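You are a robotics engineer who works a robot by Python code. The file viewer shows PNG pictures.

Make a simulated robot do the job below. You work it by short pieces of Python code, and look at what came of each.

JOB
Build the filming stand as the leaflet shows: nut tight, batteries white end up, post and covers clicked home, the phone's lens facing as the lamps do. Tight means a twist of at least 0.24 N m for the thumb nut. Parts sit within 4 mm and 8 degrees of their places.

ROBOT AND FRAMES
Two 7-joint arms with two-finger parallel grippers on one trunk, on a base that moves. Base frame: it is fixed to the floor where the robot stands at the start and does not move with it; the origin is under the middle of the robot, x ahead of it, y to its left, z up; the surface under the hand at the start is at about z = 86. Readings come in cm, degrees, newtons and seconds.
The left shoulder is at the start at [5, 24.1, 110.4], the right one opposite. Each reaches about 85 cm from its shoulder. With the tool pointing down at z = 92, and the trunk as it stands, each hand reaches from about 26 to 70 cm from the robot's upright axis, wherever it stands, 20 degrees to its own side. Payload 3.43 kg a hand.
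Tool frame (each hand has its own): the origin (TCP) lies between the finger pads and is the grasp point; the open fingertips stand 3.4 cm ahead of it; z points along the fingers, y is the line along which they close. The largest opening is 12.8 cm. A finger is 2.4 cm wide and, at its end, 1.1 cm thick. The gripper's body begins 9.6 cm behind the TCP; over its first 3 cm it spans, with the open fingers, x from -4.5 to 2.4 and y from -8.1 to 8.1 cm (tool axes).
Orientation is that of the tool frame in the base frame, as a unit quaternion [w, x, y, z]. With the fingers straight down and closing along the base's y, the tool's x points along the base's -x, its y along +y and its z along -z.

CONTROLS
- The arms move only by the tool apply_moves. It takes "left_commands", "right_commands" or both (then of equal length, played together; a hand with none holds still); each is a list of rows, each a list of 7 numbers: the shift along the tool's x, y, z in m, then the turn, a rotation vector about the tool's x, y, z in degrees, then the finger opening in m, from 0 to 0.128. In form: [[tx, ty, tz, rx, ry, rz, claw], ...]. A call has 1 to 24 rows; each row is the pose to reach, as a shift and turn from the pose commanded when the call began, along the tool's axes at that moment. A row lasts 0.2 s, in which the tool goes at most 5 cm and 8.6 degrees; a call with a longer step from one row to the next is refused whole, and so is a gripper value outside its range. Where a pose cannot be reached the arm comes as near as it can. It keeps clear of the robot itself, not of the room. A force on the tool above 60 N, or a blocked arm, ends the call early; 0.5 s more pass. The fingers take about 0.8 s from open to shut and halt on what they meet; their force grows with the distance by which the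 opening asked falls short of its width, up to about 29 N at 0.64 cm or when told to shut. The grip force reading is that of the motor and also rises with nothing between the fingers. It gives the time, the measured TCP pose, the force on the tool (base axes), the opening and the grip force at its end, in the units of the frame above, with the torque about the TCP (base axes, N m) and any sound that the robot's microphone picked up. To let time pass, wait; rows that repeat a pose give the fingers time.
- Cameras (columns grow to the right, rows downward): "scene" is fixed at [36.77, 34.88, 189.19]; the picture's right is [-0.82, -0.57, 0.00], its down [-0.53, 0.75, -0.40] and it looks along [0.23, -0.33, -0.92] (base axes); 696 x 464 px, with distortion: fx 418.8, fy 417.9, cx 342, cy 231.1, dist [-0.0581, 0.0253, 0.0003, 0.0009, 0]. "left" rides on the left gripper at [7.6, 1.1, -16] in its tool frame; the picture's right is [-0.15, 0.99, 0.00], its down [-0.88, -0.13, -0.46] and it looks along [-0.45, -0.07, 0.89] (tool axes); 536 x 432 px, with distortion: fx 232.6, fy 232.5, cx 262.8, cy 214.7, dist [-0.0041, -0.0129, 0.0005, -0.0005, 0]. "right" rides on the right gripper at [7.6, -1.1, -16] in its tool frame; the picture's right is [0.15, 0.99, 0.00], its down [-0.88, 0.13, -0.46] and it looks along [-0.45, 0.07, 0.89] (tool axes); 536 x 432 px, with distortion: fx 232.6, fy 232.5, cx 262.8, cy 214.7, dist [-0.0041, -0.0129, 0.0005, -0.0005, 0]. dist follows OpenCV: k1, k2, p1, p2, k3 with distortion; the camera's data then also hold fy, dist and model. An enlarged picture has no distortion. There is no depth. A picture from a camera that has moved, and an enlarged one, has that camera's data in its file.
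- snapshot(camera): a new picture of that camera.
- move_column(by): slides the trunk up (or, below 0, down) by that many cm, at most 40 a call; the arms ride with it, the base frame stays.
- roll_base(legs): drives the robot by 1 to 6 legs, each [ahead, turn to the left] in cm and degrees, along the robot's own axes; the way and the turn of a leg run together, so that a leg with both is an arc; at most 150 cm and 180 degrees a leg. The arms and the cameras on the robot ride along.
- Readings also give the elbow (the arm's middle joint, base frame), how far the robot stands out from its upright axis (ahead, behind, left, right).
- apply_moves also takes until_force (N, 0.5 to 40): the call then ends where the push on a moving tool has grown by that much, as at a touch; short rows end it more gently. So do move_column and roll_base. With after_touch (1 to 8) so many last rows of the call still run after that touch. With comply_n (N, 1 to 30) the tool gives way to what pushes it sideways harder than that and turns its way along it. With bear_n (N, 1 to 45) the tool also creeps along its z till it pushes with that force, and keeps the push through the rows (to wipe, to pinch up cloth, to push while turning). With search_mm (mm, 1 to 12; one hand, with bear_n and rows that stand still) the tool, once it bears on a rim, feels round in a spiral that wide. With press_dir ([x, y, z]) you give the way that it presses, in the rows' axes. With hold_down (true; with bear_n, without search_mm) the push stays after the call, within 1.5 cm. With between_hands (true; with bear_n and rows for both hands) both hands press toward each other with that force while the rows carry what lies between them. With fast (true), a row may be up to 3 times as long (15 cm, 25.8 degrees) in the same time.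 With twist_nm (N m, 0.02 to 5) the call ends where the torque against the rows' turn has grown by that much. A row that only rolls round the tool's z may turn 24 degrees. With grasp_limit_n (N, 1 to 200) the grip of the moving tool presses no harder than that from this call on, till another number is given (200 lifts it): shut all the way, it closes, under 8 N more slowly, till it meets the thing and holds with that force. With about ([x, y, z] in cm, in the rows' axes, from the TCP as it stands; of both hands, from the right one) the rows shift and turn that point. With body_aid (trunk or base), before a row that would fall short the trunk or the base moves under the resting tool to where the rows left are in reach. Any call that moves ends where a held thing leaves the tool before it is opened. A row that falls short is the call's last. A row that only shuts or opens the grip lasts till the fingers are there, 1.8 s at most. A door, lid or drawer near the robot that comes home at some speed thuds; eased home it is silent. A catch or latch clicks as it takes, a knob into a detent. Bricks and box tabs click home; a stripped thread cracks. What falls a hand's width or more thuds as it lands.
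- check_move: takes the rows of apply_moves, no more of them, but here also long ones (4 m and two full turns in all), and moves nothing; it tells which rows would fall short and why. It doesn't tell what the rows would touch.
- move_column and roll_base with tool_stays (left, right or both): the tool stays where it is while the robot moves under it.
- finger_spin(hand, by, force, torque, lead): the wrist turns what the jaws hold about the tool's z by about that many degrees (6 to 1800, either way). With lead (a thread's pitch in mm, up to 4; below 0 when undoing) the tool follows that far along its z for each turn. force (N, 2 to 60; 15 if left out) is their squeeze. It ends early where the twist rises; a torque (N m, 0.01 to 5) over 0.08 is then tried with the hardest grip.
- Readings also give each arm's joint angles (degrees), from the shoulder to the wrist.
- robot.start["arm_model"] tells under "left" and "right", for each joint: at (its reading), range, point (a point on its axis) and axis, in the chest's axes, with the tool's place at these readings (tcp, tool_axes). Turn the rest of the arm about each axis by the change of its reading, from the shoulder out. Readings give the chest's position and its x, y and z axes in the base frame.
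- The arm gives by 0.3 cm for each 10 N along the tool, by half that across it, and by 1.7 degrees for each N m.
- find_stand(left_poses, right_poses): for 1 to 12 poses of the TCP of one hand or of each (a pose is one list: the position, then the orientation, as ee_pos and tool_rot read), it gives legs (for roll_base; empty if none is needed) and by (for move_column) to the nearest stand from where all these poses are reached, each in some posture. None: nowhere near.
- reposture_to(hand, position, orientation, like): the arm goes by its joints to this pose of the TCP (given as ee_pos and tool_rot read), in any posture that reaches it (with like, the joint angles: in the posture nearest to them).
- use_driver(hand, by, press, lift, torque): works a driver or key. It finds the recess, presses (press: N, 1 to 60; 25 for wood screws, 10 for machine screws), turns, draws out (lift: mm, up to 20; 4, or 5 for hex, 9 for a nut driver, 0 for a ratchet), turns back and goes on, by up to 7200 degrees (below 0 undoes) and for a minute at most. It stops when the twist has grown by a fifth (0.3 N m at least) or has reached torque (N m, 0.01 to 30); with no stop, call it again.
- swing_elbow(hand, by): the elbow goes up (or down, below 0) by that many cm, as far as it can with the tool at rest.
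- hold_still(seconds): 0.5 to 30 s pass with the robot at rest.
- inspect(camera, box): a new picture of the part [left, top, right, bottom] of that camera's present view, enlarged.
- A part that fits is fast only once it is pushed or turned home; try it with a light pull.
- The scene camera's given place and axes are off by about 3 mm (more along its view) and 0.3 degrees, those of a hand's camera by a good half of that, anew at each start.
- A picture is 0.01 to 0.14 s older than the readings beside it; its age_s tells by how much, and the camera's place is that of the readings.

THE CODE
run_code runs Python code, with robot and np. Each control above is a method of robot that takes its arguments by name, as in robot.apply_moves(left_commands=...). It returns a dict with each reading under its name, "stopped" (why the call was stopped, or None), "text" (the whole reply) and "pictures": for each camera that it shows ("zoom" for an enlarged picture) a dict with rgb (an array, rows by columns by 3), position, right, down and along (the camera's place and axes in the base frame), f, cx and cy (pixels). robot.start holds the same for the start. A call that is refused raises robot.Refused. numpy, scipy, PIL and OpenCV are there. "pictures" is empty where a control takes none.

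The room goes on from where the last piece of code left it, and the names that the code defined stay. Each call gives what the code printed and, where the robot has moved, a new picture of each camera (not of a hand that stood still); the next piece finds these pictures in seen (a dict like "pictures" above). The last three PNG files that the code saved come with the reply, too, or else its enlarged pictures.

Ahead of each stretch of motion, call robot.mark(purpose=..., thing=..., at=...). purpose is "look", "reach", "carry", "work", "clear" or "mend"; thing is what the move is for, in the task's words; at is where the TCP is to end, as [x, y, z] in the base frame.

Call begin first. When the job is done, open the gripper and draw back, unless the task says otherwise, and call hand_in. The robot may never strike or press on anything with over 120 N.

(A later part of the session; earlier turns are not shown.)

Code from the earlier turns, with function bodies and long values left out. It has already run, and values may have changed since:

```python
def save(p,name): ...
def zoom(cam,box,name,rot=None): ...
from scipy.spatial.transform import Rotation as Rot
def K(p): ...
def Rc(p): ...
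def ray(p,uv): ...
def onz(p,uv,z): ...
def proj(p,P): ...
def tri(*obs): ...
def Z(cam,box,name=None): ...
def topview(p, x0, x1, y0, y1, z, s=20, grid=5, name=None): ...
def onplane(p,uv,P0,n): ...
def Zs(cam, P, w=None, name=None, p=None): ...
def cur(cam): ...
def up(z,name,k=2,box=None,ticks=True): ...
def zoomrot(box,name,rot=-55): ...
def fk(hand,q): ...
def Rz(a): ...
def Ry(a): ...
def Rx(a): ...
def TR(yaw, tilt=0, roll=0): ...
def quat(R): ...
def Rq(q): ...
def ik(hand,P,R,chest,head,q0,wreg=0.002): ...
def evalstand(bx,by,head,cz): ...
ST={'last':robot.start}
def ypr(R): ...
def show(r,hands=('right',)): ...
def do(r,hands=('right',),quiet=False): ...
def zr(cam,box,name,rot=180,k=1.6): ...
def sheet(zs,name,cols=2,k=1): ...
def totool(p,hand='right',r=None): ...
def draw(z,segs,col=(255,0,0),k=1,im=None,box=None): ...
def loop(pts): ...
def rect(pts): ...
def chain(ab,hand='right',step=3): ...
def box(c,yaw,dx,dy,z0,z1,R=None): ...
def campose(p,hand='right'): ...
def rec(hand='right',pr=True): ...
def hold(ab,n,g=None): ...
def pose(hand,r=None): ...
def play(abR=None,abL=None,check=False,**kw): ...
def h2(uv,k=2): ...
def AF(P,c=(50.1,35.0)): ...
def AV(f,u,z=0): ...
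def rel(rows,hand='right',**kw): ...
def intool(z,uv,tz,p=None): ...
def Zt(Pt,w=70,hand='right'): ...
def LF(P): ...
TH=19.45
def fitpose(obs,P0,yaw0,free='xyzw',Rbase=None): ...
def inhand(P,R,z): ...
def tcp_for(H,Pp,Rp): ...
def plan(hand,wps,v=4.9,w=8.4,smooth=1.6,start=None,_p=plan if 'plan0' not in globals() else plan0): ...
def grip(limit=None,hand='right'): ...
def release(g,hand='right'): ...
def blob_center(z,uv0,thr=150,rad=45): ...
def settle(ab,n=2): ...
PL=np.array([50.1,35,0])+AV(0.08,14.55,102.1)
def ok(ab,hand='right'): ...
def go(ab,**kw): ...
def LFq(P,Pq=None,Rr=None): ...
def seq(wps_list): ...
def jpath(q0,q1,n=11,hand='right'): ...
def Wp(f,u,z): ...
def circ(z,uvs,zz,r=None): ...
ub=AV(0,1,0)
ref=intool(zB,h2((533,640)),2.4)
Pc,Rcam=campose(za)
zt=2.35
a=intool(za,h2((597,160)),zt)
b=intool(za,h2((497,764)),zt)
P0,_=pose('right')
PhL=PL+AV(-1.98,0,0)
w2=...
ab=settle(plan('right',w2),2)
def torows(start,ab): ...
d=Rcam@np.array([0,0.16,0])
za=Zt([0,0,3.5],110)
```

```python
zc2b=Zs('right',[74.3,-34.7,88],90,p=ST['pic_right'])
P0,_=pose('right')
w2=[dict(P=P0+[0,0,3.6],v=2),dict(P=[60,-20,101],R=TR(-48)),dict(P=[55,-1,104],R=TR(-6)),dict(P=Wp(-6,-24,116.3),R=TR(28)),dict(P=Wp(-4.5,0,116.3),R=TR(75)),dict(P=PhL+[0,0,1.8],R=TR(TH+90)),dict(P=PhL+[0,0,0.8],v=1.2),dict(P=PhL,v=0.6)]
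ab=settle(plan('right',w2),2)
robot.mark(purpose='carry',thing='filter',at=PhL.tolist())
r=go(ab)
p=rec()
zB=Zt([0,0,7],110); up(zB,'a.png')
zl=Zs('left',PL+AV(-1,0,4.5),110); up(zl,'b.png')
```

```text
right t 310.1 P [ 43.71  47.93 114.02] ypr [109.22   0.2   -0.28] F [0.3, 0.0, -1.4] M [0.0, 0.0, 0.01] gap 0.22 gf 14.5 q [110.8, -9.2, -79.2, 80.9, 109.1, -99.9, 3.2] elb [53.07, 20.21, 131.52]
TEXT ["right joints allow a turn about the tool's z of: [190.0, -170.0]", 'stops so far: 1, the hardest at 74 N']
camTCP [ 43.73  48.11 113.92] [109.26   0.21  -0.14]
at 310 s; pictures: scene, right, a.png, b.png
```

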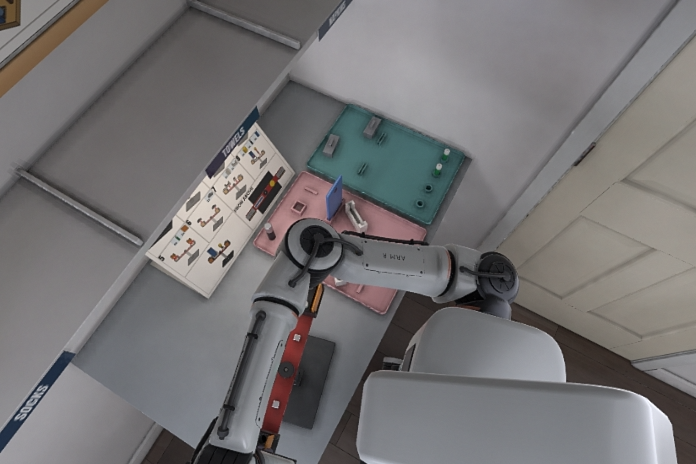

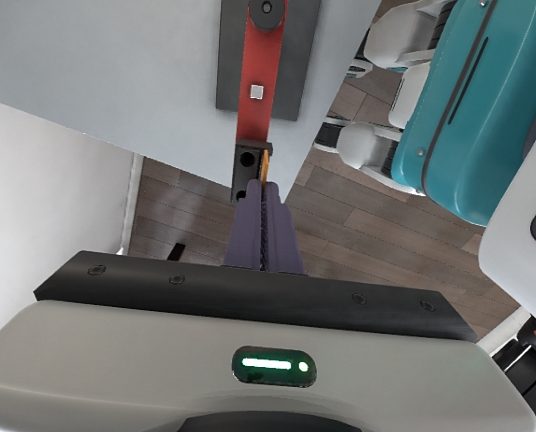

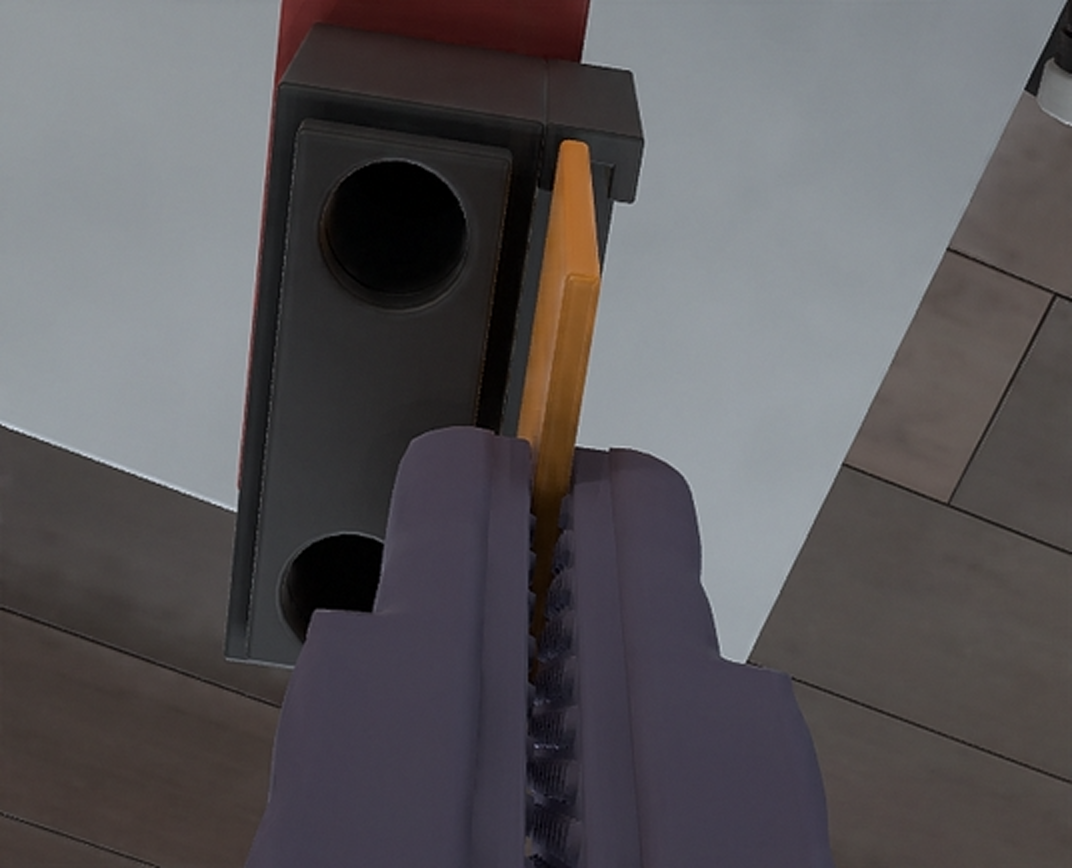

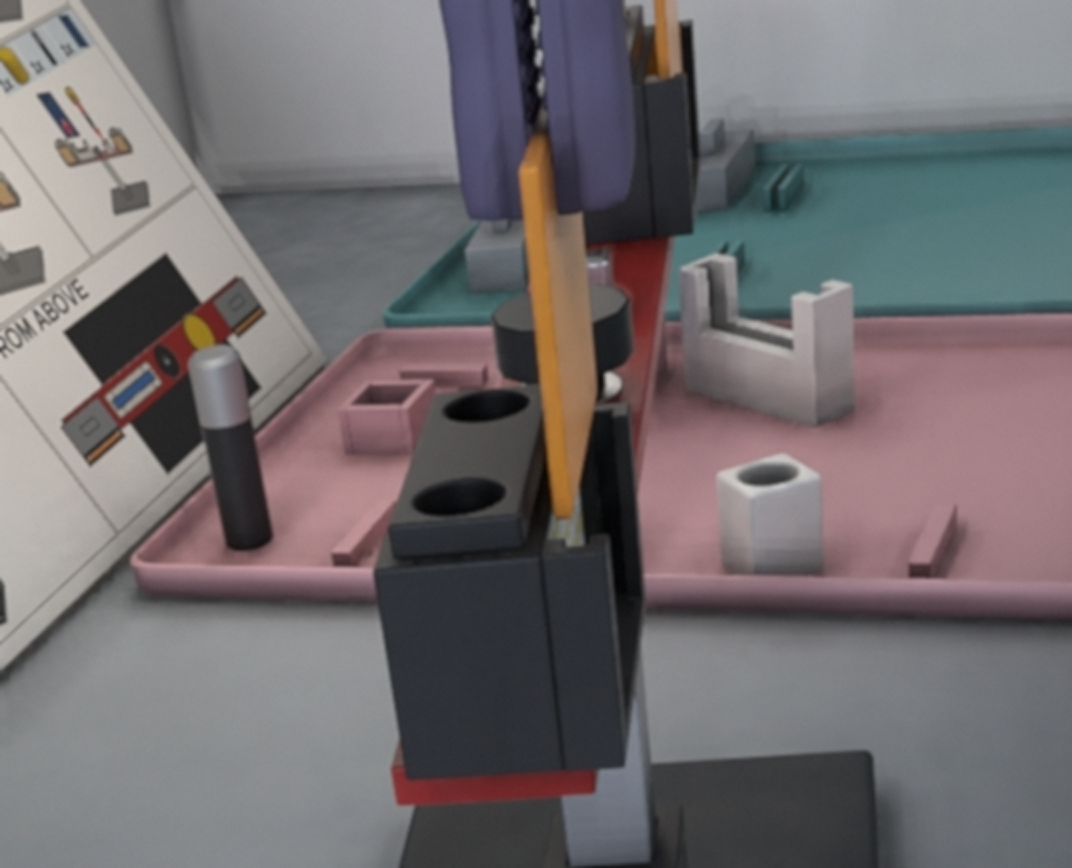

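```python
Pc,Rcam=campose(zB)
print('rail inner corner',AF(onz(zB,h2((614,165)),105.8)),'lip end',AF(onz(zB,h2((612,201)),105.8)),AF(onz(zB,h2((635,202)),105.8)),'outer corner',AF(onz(zB,h2((644,138)),105.8)),'body corner',AF(onz(zB,h2((281,83)),105.8)),AF(onz(zB,h2((226,657)),105.8)),'back lip',AF(onz(zB,h2((553,188)),105.8)),AF(onz(zB,h2((537,187)),105.8)))
print('holes',AF(onz(zB,h2((395,233)),106.4)))
zb=Pc[2]-7.55
print('filter bottom corner',AF(onz(zB,h2((560,141)),zb)),AF(onz(zB,h2((588,142)),zb)),'top corner',AF(onz(zB,h2((583,277)),Pc[2]-2.35)),AF(Pc))
un=PL+AV(0,2.9,0)
print('left: filter bottom',AF(onplane(zl,h2((562,515)),un,ub)),'top',AF(onplane(zl,h2((530,168)),un,ub)),'rail',AF(onplane(zl,h2((541,546)),PL+AV(0,3.3,0),ub)),AF(onplane(zl,h2((608,541)),PL+AV(0,3.3,0),ub)))
zl2=Zs('left',PL+AV(-1.9,2.9,4),45); up(zl2,'b.png')
z2=Zt([2.9,0,7.6],45); up(z2,'a.png')
```

```text
rail inner corner [ -2.09  11.81 105.8 ] lip end [ -2.13  12.19 105.8 ] [ -2.37  12.16 105.8 ] outer corner [ -2.36  11.49 105.8 ] body corner [  1.45  11.48 105.8 ] [  1.5   18.06 105.8 ] back lip [ -1.49  12.14 105.8 ] [ -1.32  12.16 105.8 ]
holes [  0.09  12.7  106.4 ]
filter bottom corner [ -1.47  11.53 106.37] [ -1.76  11.5  106.37] top corner [ -1.64  11.53 111.57] [ -1.64  14.48 113.92]
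left: filter bottom [ -1.59  17.45 106.35] top [ -1.64  17.45 111.6 ] rail [ -1.25  17.85 106.03] [ -2.33  17.85 106.02]
at 310 s; pictures: b.png, a.png
```

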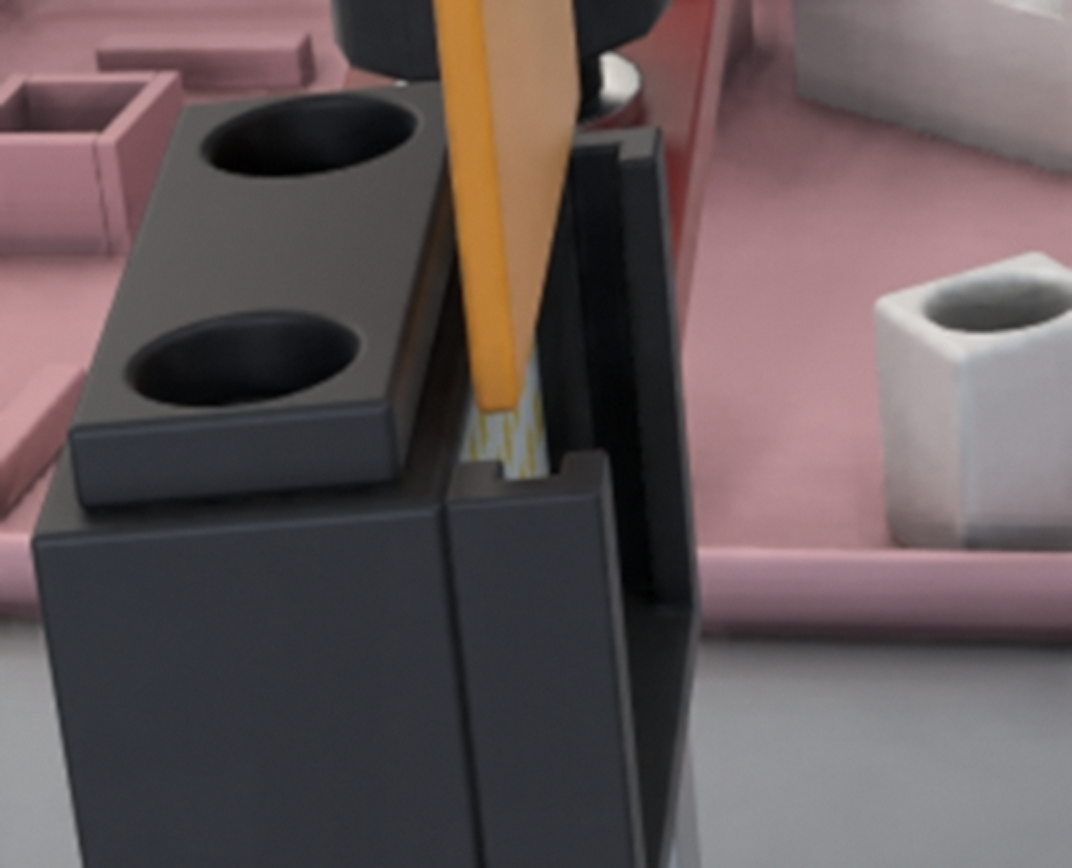

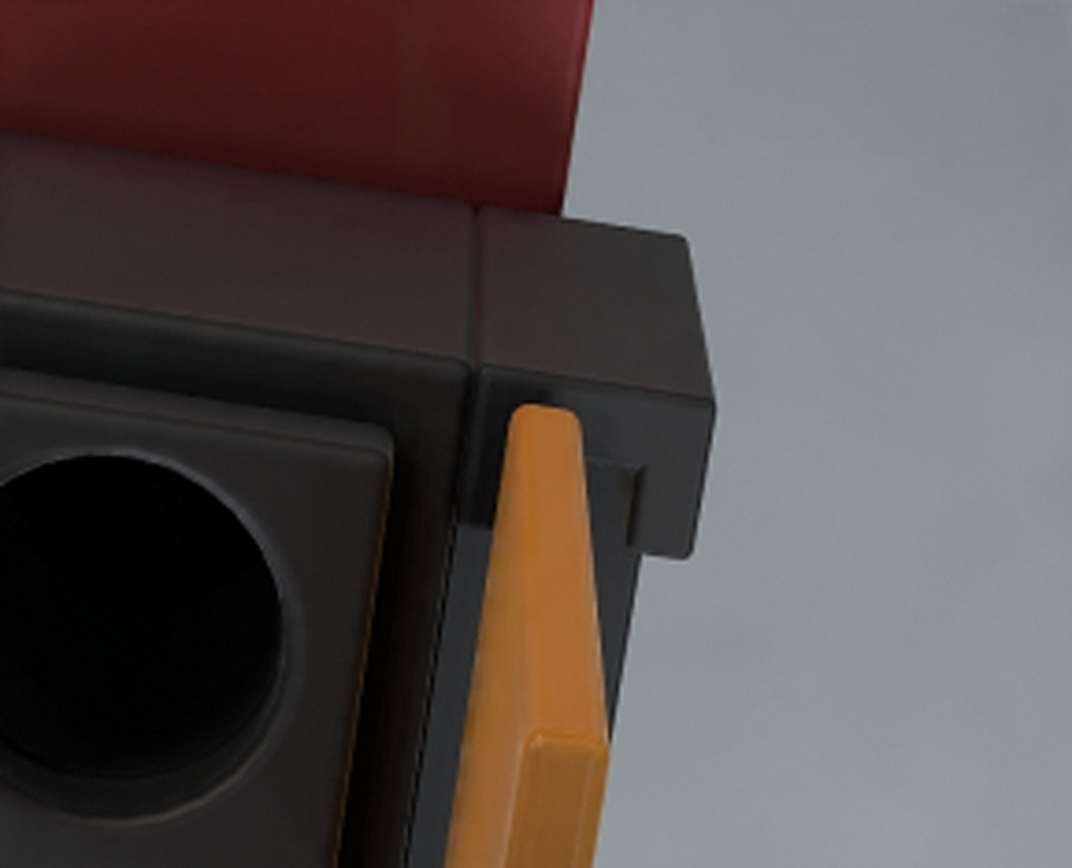

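```python
d=AV(-0.08,0.27,-0.25)
r=rel([(d,0)]*4)
p=rec()
z2=Zt([2.9,0,7.6],45); up(z2,'a.png')
zl2=Zs('left',PL+AV(-1.9,2.9,4),45); up(zl2,'b.png')
```

```text
right t 311.0 P [ 43.49  48.18 113.75] ypr [109.22   0.2   -0.28] F [0.3, 0.6, 0.3] M [0.02, 0.0, 0.0] gap 0.22 gf 14.8 q [110.6, -9.7, -79.3, 80.7, 109.0, -99.7, 3.4] elb [53.12, 20.25, 131.45]
TEXT ["right joints allow a turn about the tool's z of: [190.0, -170.0]", 'stops so far: 1, the hardest at 74 N']
camTCP [ 43.52  48.39 113.6 ] [109.26   0.22  -0.18]
at 311 s; pictures: scene, a.png, b.png
```

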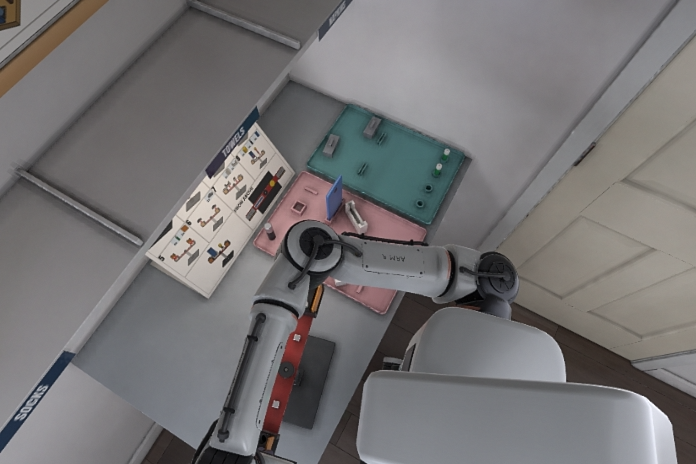

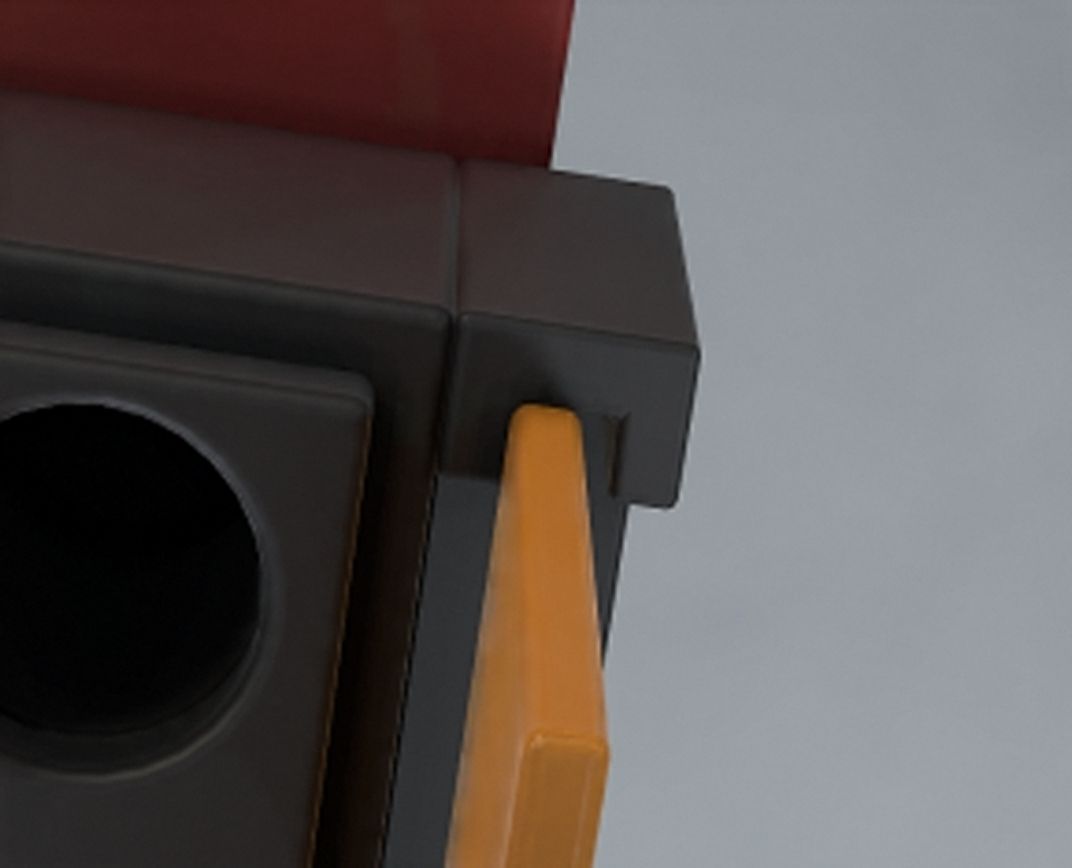

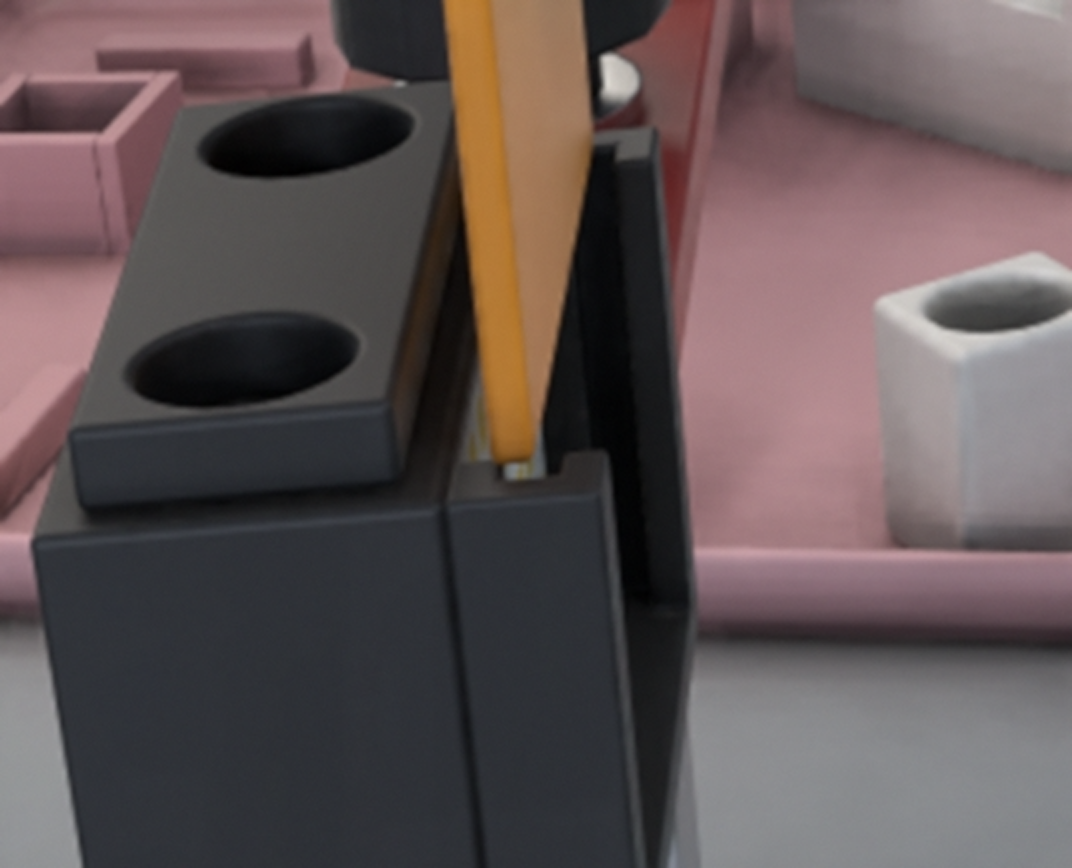

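```python
d=AV(-0.12,0.10,0)
robot.mark(purpose='carry',thing='filter',at=[43.35,48.3,110.2])
rows=[(d+[0,0,-k],0) for k in (0.0,0.05,0.2,0.45,0.8,1.3,1.8,2.3,2.8,3.1,3.3,3.45,3.6)]
r=rel(rows,until_force=3.5)
p=rec()
z2=Zt([0,0,4],110); up(z2,'a.png')
zl2=Zs('left',PL+AV(-1,0,4.5),110); up(zl2,'b.png')
```

```text
right t 314.4 P [ 43.43  48.32 110.21] ypr [109.22   0.2   -0.28] F [0.0, 0.4, 0.6] M [-0.06, 0.04, 0.0] gap 0.22 gf 15.2 q [108.2, -9.4, -82.8, 83.5, 107.2, -95.9, 4.5] elb [53.64, 19.99, 130.28]
STOPPED stopped in row 13 (right hand): the force on the tool changed by as much as was asked; the commanded pose now lies on the row's line, as far along as the tool got
TEXT ["right joints allow a turn about the tool's z of: [180.0, -170.0]", 'stops so far: 1, the hardest at 74 N', "stopped in row 13 (right hand): the force on the tool changed by as much as was asked; the commanded pose now lies on the row's line, as far along as the tool got"]
camTCP [ 43.29  48.6  110.31] [109.23   0.17  -0.22]
at 314 s; pictures: scene, right, a.png, b.png
```

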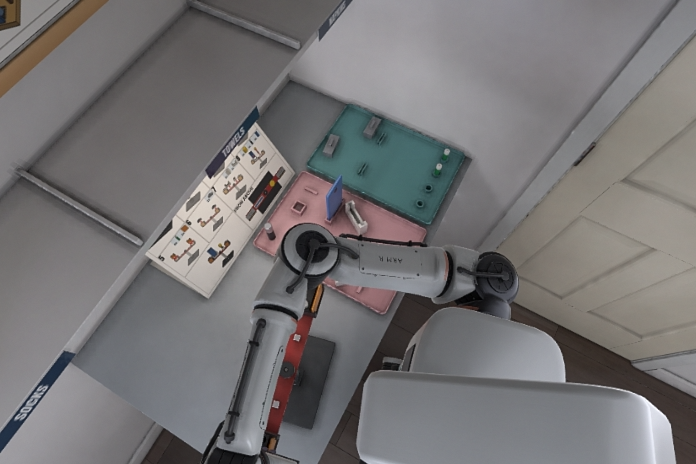

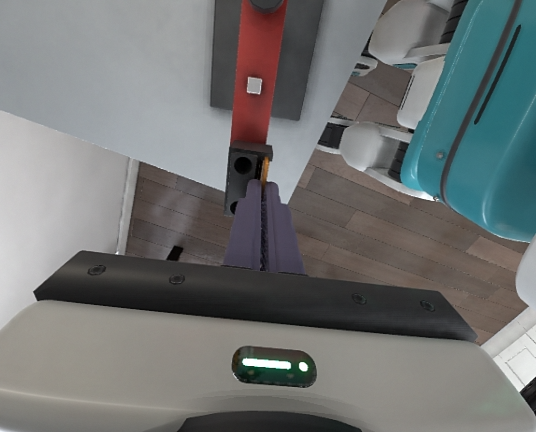

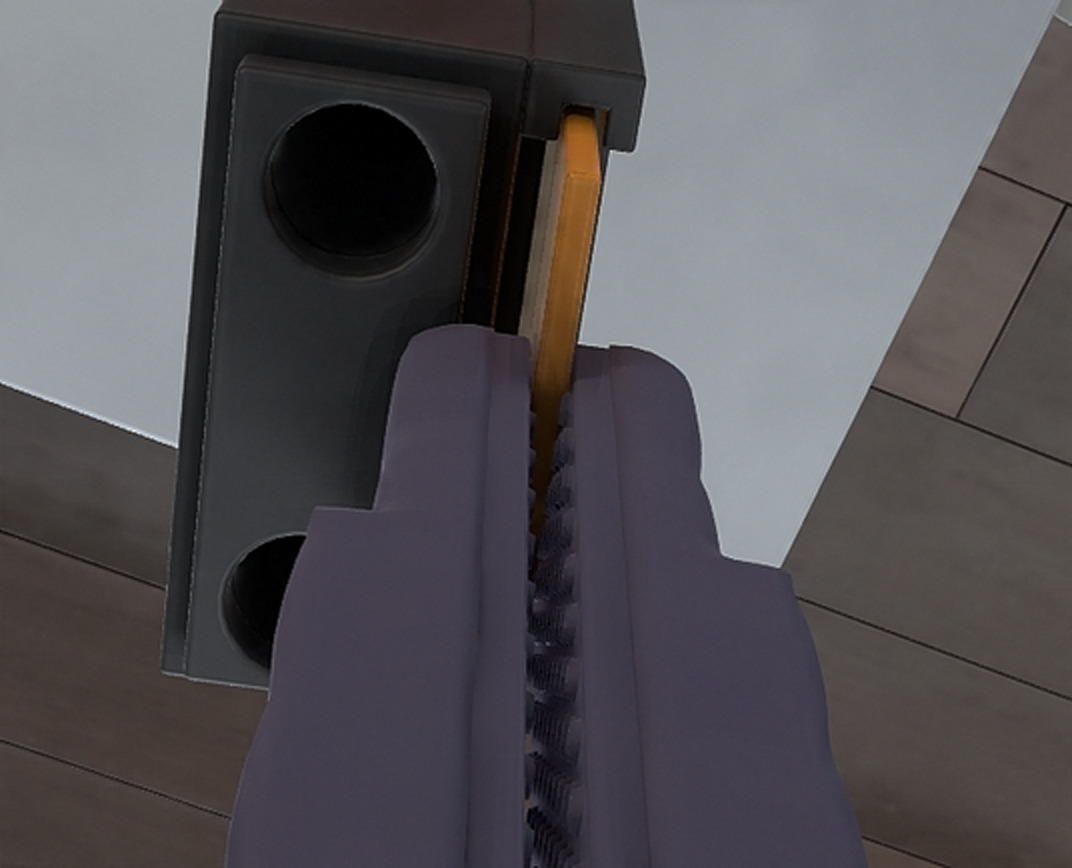

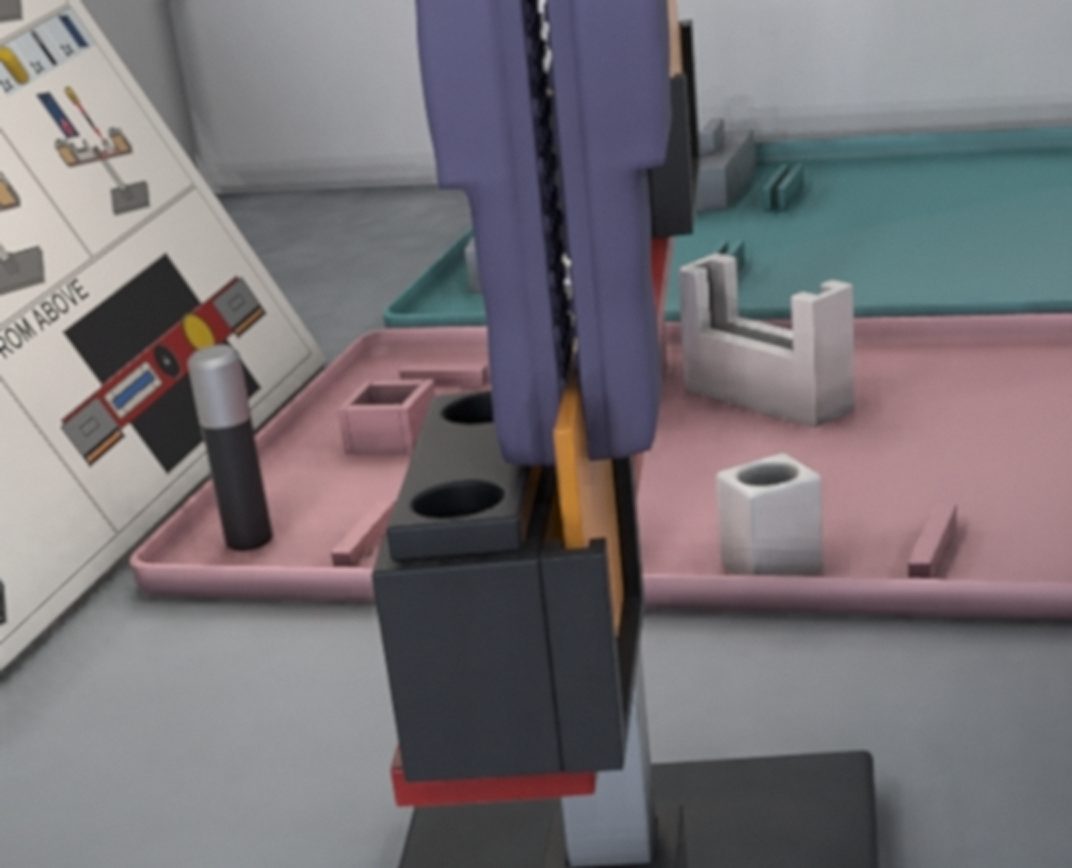

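```python
robot.mark(purpose='clear',thing='filter',at=[43.4,48.4,113.3])
r=release(2.0)
P0,_=pose('right')
B2=np.array([50.36,-31.6,93.9])
w1=[dict(P=P0+[0,0,3.2],v=2.0),dict(P=Wp(-4,5,113.6),R=TR(95),g=2.6),dict(P=Wp(-7,-22,113),R=TR(58)),dict(P=[53,-1,104],R=TR(36)),dict(P=[50.8,-23,99.5],R=TR(9)),dict(P=B2+[0,0,3.2],R=TR(6.3)),dict(P=B2+[0,0,1.5],v=1.0)]
ab=settle(plan('right',w1),2); print(len(ab)); chain(ab,step=4)
robot.mark(purpose='reach',thing='battery',at=B2.tolist())
r=go(ab)
p=rec()
za=Zt([0,0,3.5],70); up(za,'a.png')
zl2=Zs('left',PL+AV(-1,0,4.5),110); up(zl2,'b.png')
```

```text
right t 315.2 P [ 43.43  48.32 110.21] ypr [109.22   0.04  -0.25] F [0.1, -0.3, -0.1] M [-0.03, 0.01, 0.0] gap 2.02 gf 0.1 q [108.2, -9.5, -82.8, 83.5, 107.2, -95.9, 4.5] elb [53.64, 19.99, 130.28]
TEXT ["right joints allow a turn about the tool's z of: [180.0, -170.0]", 'stops so far: 1, the hardest at 74 N']
25
[ 43.4  48.3 110.8] 0.0 [109.  -9. -82.  84. 108. -96.   5.] elb [ 54.  20. 130.] wr [ 43.  48. 134.]
[ 45.1  36.6 113.5] 0.0 [112.  12. -80. 107. 115. -97.  25.] elb [ 57.   9. 132.] wr [ 45.  37. 137.]
[ 49.4  18.2 113.1] 0.0 [ 114.   50.  -79.  130.  121. -102.   37.] elb [ 54. -11. 129.] wr [ 49.  18. 137.]
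[ 52.5   1.8 106. ] 0.0 [ 108.   91.  -85.  138.  107. -105.   28.] elb [ 40. -24. 121.] wr [ 53.   2. 130.]
[ 51.5 -16.  100.9] 0.0 [ 103.  122.  -89.  127.   92. -104.    6.] elb [ 24. -26. 117.] wr [ 51. -16. 125.]
[ 50.4 -31.5  96.5] 0.0 [101. 128. -94. 101.  84. -96. -14.] elb [ 21. -25. 117.] wr [ 50. -31. 120.]
[ 50.4 -31.6  95.4] 0.0 [101. 128. -96. 100.  84. -95. -15.] elb [ 21. -25. 117.] wr [ 50. -32. 119.]
[ 50.4 -31.6  95.4] 0.0 [101. 128. -96. 100.  84. -95. -15.] elb [ 21. -25. 117.] wr [ 50. -32. 119.]
right t 320.8 P [ 50.53 -31.61  95.55] ypr [ 6.54 -0.13 -0.22] F [0.2, 0.7, 1.0] M [0.0, -0.02, 0.02] gap 2.63 gf 0.0 q [96.3, 126.6, -95.0, 100.2, 86.1, -90.8, -14.2] elb [21.21, -26.05, 118.7]
TEXT ["right joints allow a turn about the tool's z of: [180.0, -150.0]", 'stops so far: 1, the hardest at 74 N']
camTCP [ 50.67 -31.9   95.37] [ 6.63 -0.06 -0.33]
at 321 s; pictures: scene, right, a.png, b.png
```

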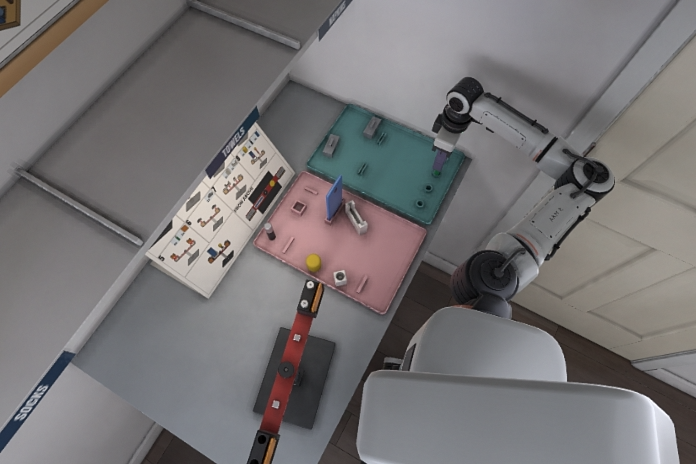

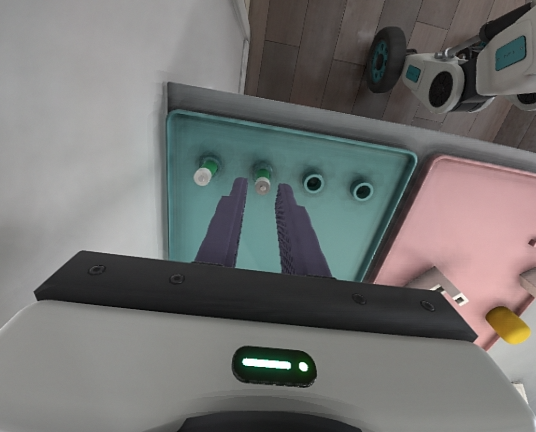

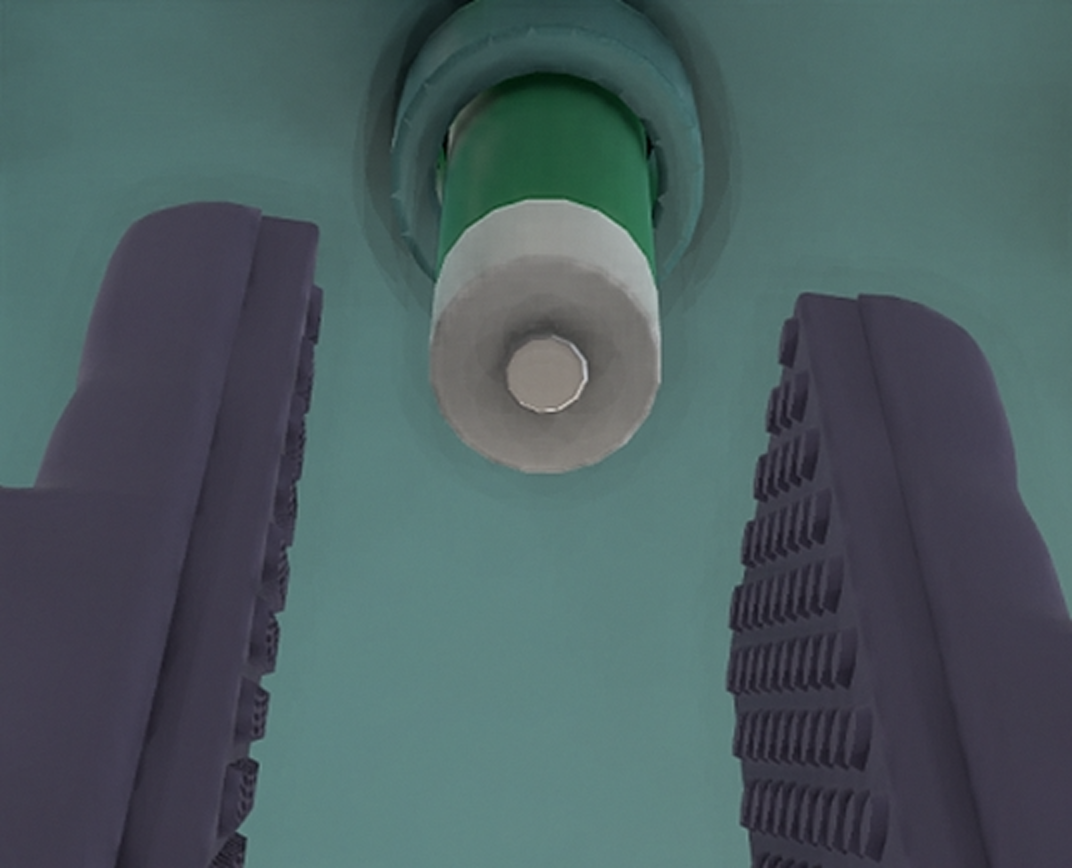

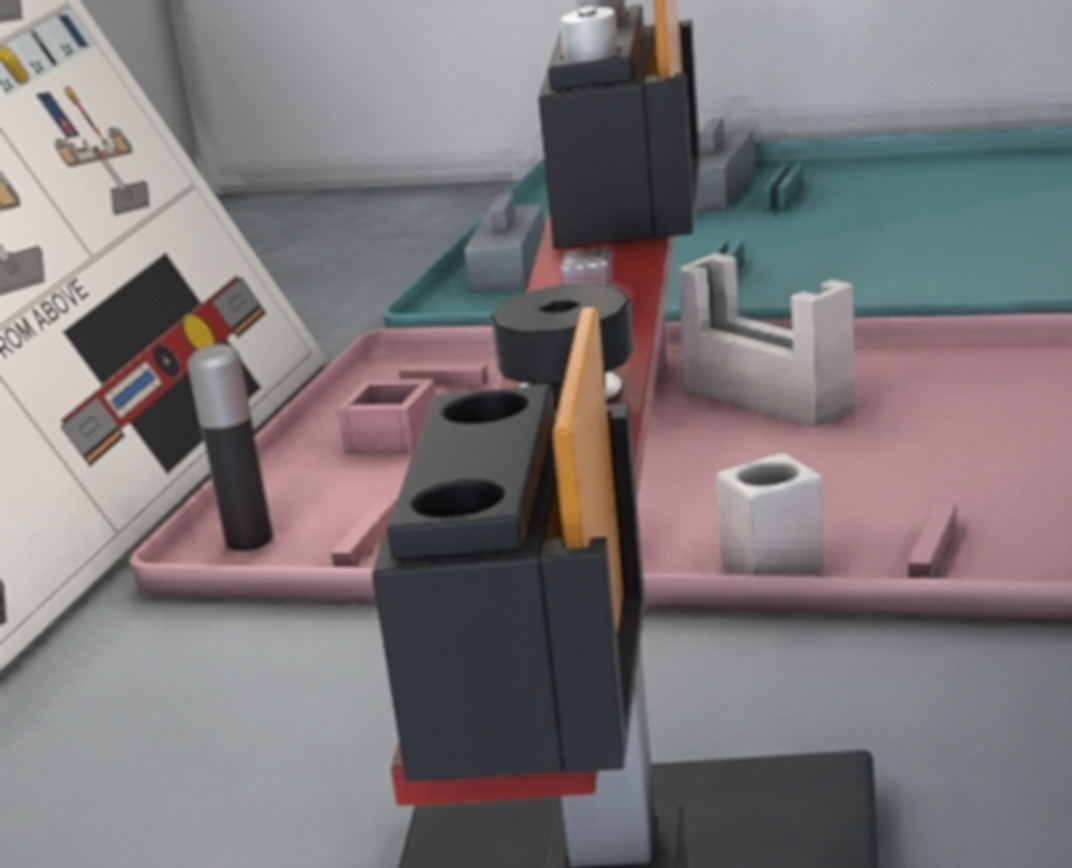

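```python
Pc,Rc_=campose(za); Pm,_=pose('right'); zc=(Pc[2]+Pm[2])/2; zt=zc-91.3
t=intool(za,h2((546,362)),zt); print(zt,t,'abs',Pc+Rc_@t)
p=ST['pic_right']; zw=Zs('right',[50.9,-39,88],130,p=p); up(zw,'b.png')
d=Rc_@np.array([t[0]-ref[0]-0.08,t[1]-ref[1],0]); d[2]=93.9-zc; print(d)
r=rel([(d*[1,1,0.5],2.6),(d,2.6),(d,2.6)])
p=rec(); za=Zt([0,0,3.5],70); up(za,'a.png')
```

```text
4.065990819372345 [0.27462378 0.05506861 4.06599082] abs [ 50.38802506 -31.89593192  91.30005865]
[-0.15081359  0.017449   -1.46599082]
right t 321.6 P [ 50.35 -31.67  94.02] ypr [ 6.54 -0.13 -0.22] F [-0.8, -0.4, -0.8] M [0.0, 0.0, 0.01] gap 2.63 gf 0.1 q [96.3, 127.0, -97.5, 100.7, 85.6, -88.3, -14.0] elb [21.03, -25.66, 118.75]
TEXT ["right joints allow a turn about the tool's z of: [180.0, -150.0]", 'stops so far: 1, the hardest at 74 N']
camTCP [ 50.52 -31.62  94.04] [ 6.68 -0.17 -0.11]
at 322 s; pictures: scene, right, b.png, a.png
```

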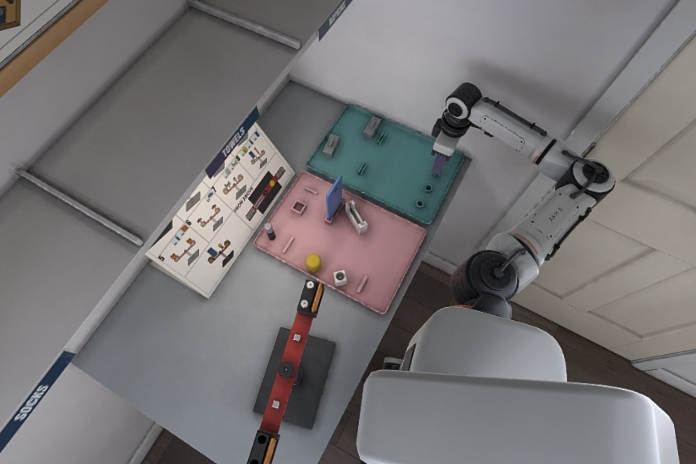

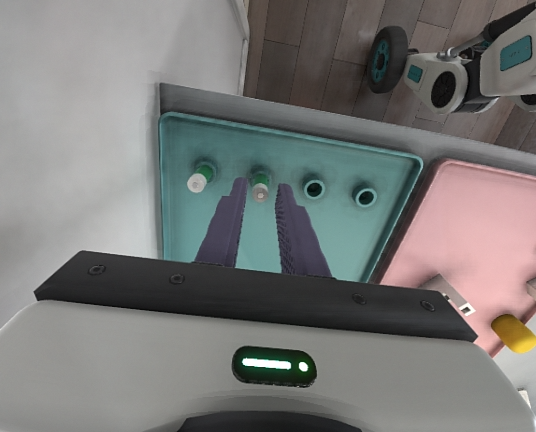

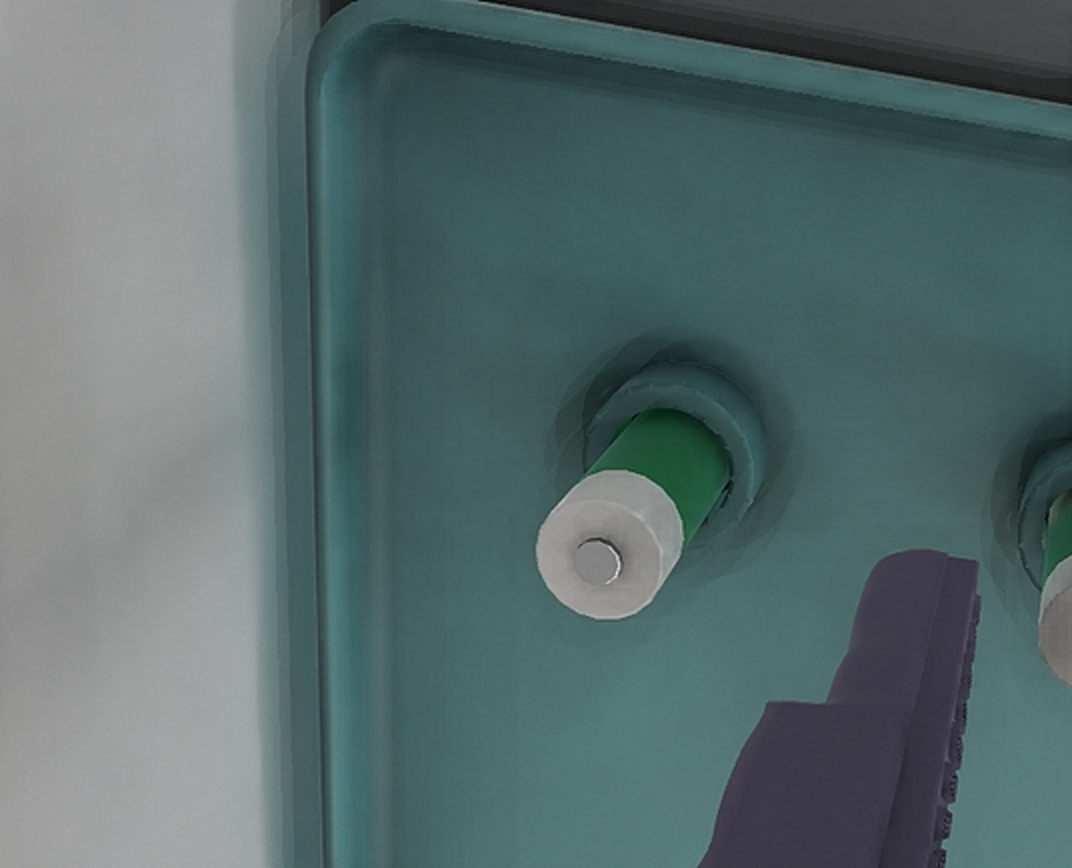

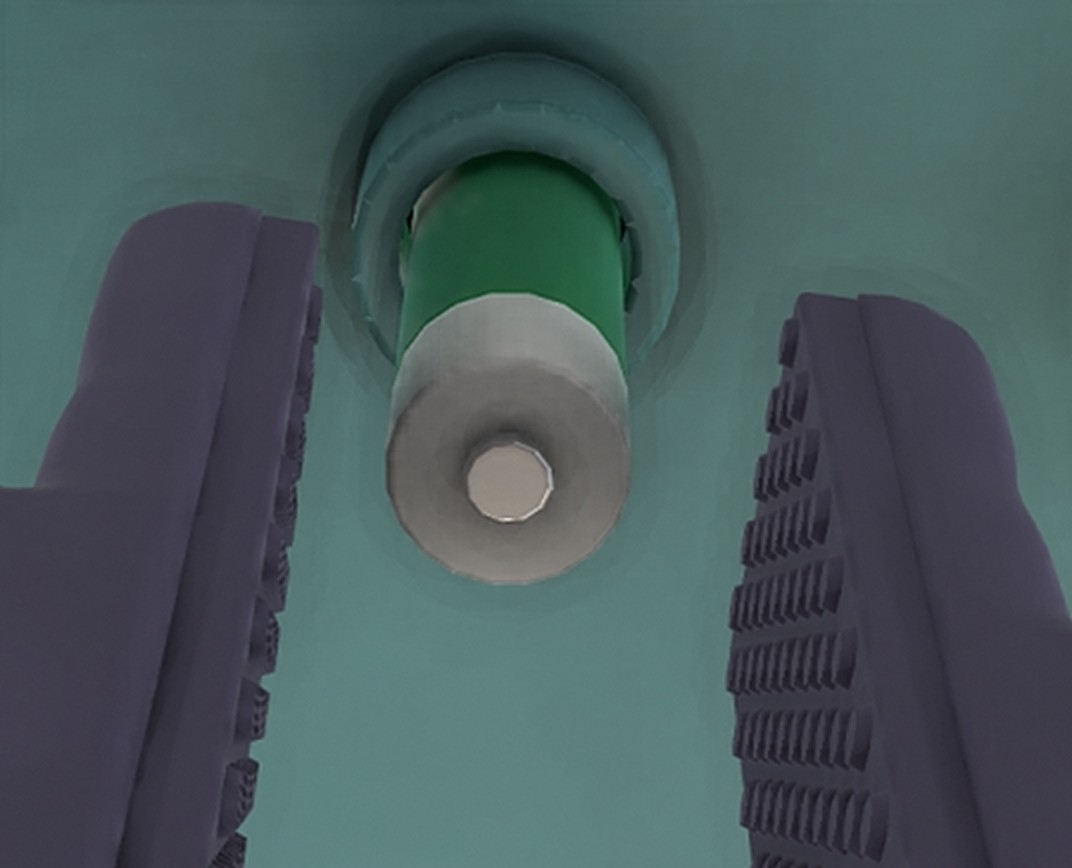

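```python
print('b1',onz(zw,h2((600,558)),91.3),'wall',onz(zw,h2((321,10)),86.0))
d=Rc_@np.array([0.07,-0.14,0]); d[2]=0
r=rel([(d,2.0)],grasp_limit_n=14)
r=grip(14)
assert 1.15<r['right_finger_gap']<1.45
P0,_=pose('right')
Ph=Wp(-0.03,12.63,114.75)
wps=[dict(P=P0+[0,0,3.6],v=2.0),dict(P=[50.6,-23,101],R=TR(8)),dict(P=[53,-2,104],R=TR(12)),dict(P=Wp(-6,-24,116.3),R=TR(15)),dict(P=Wp(-0.5,3,116.3),R=TR(TH)),dict(P=Ph+[0,0,1.5]),dict(P=Ph+[0,0,0.7],v=1.2),dict(P=Ph,v=0.5)]
ab=settle(plan('right',wps),2)
print(len(ab),[tuple(AF(a[0]).round(1).tolist()) for a in ab])
robot.mark(purpose='carry',thing='battery',at=Ph.tolist())
r=go(ab)
p=rec()
zB=Zt([0,0,6],70); up(zB,'a.png')
zl=Zs('left',PL+AV(0,0,5.5),90); up(zl,'b.png')
```

```text
b1 [ 50.95369223 -37.4306182   91.3       ] wall [ 46.97115125 -42.70426213  86.        ]
right t 322.3 P [ 50.26 -31.56  94.08] ypr [ 6.54 -0.13 -0.22] F [-1.4, 0.4, -1.2] M [0.01, 0.03, -0.02] gap 2.12 gf 0.1 q [96.2, 127.3, -97.4, 100.6, 85.6, -88.3, -14.3] elb [20.74, -25.44, 118.5]
TEXT ["right joints allow a turn about the tool's z of: [180.0, -150.0]", 'stops so far: 1, the hardest at 74 N']
right t 323.3 P [ 50.26 -31.56  94.08] ypr [ 6.54 -0.13 -0.22] F [0.7, -0.3, -0.7] M [-0.01, 0.02, 0.02] gap 1.32 gf 12.0 q [96.2, 127.2, -97.4, 100.6, 85.6, -88.3, -14.3] elb [20.74, -25.44, 118.5]
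TEXT ["right joints allow a turn about the tool's z of: [180.0, -150.0]", 'stops so far: 1, the hardest at 74 N']
25 [(-22.0, -62.8, 94.7), (-22.0, -62.7, 96.4), (-21.3, -60.9, 98.3), (-19.7, -57.0, 100.1), (-17.8, -52.7, 101.3), (-15.7, -48.4, 102.0), (-13.6, -44.0, 102.7), (-11.5, -39.7, 103.4), (-9.7, -35.7, 104.8), (-8.5, -32.2, 107.8), (-7.5, -28.9, 111.2), (-6.5, -25.5, 114.5), (-5.5, -21.4, 116.2), (-4.5, -16.7, 116.3), (-3.6, -12.0, 116.3), (-2.6, -7.2, 116.3), (-1.6, -2.4, 116.3), (-0.7, 2.4, 116.3), (-0.3, 7.2, 116.3), (-0.1, 11.3, 116.1), (-0.0, 12.6, 115.4), (-0.0, 12.6, 114.9), (-0.0, 12.6, 114.8), (-0.0, 12.6, 114.8), (-0.0, 12.6, 114.8)]
right t 329.1 P [ 46.15  46.88 114.73] ypr [19.45 -0.02 -0.11] F [-0.1, 0.0, 0.3] M [0.05, 0.02, -0.01] gap 1.32 gf 12.5 q [117.2, -5.4, -86.0, 80.0, 116.6, -95.6, 86.8] elb [52.79, 17.64, 134.52]
TEXT ["right joints allow a turn about the tool's z of: [110.0, -260.0]", 'stops so far: 1, the hardest at 74 N']
camTCP [ 46.23  46.92 114.6 ] [19.6  -0.02  0.09]
at 329 s; pictures: scene, right, a.png, b.png
```

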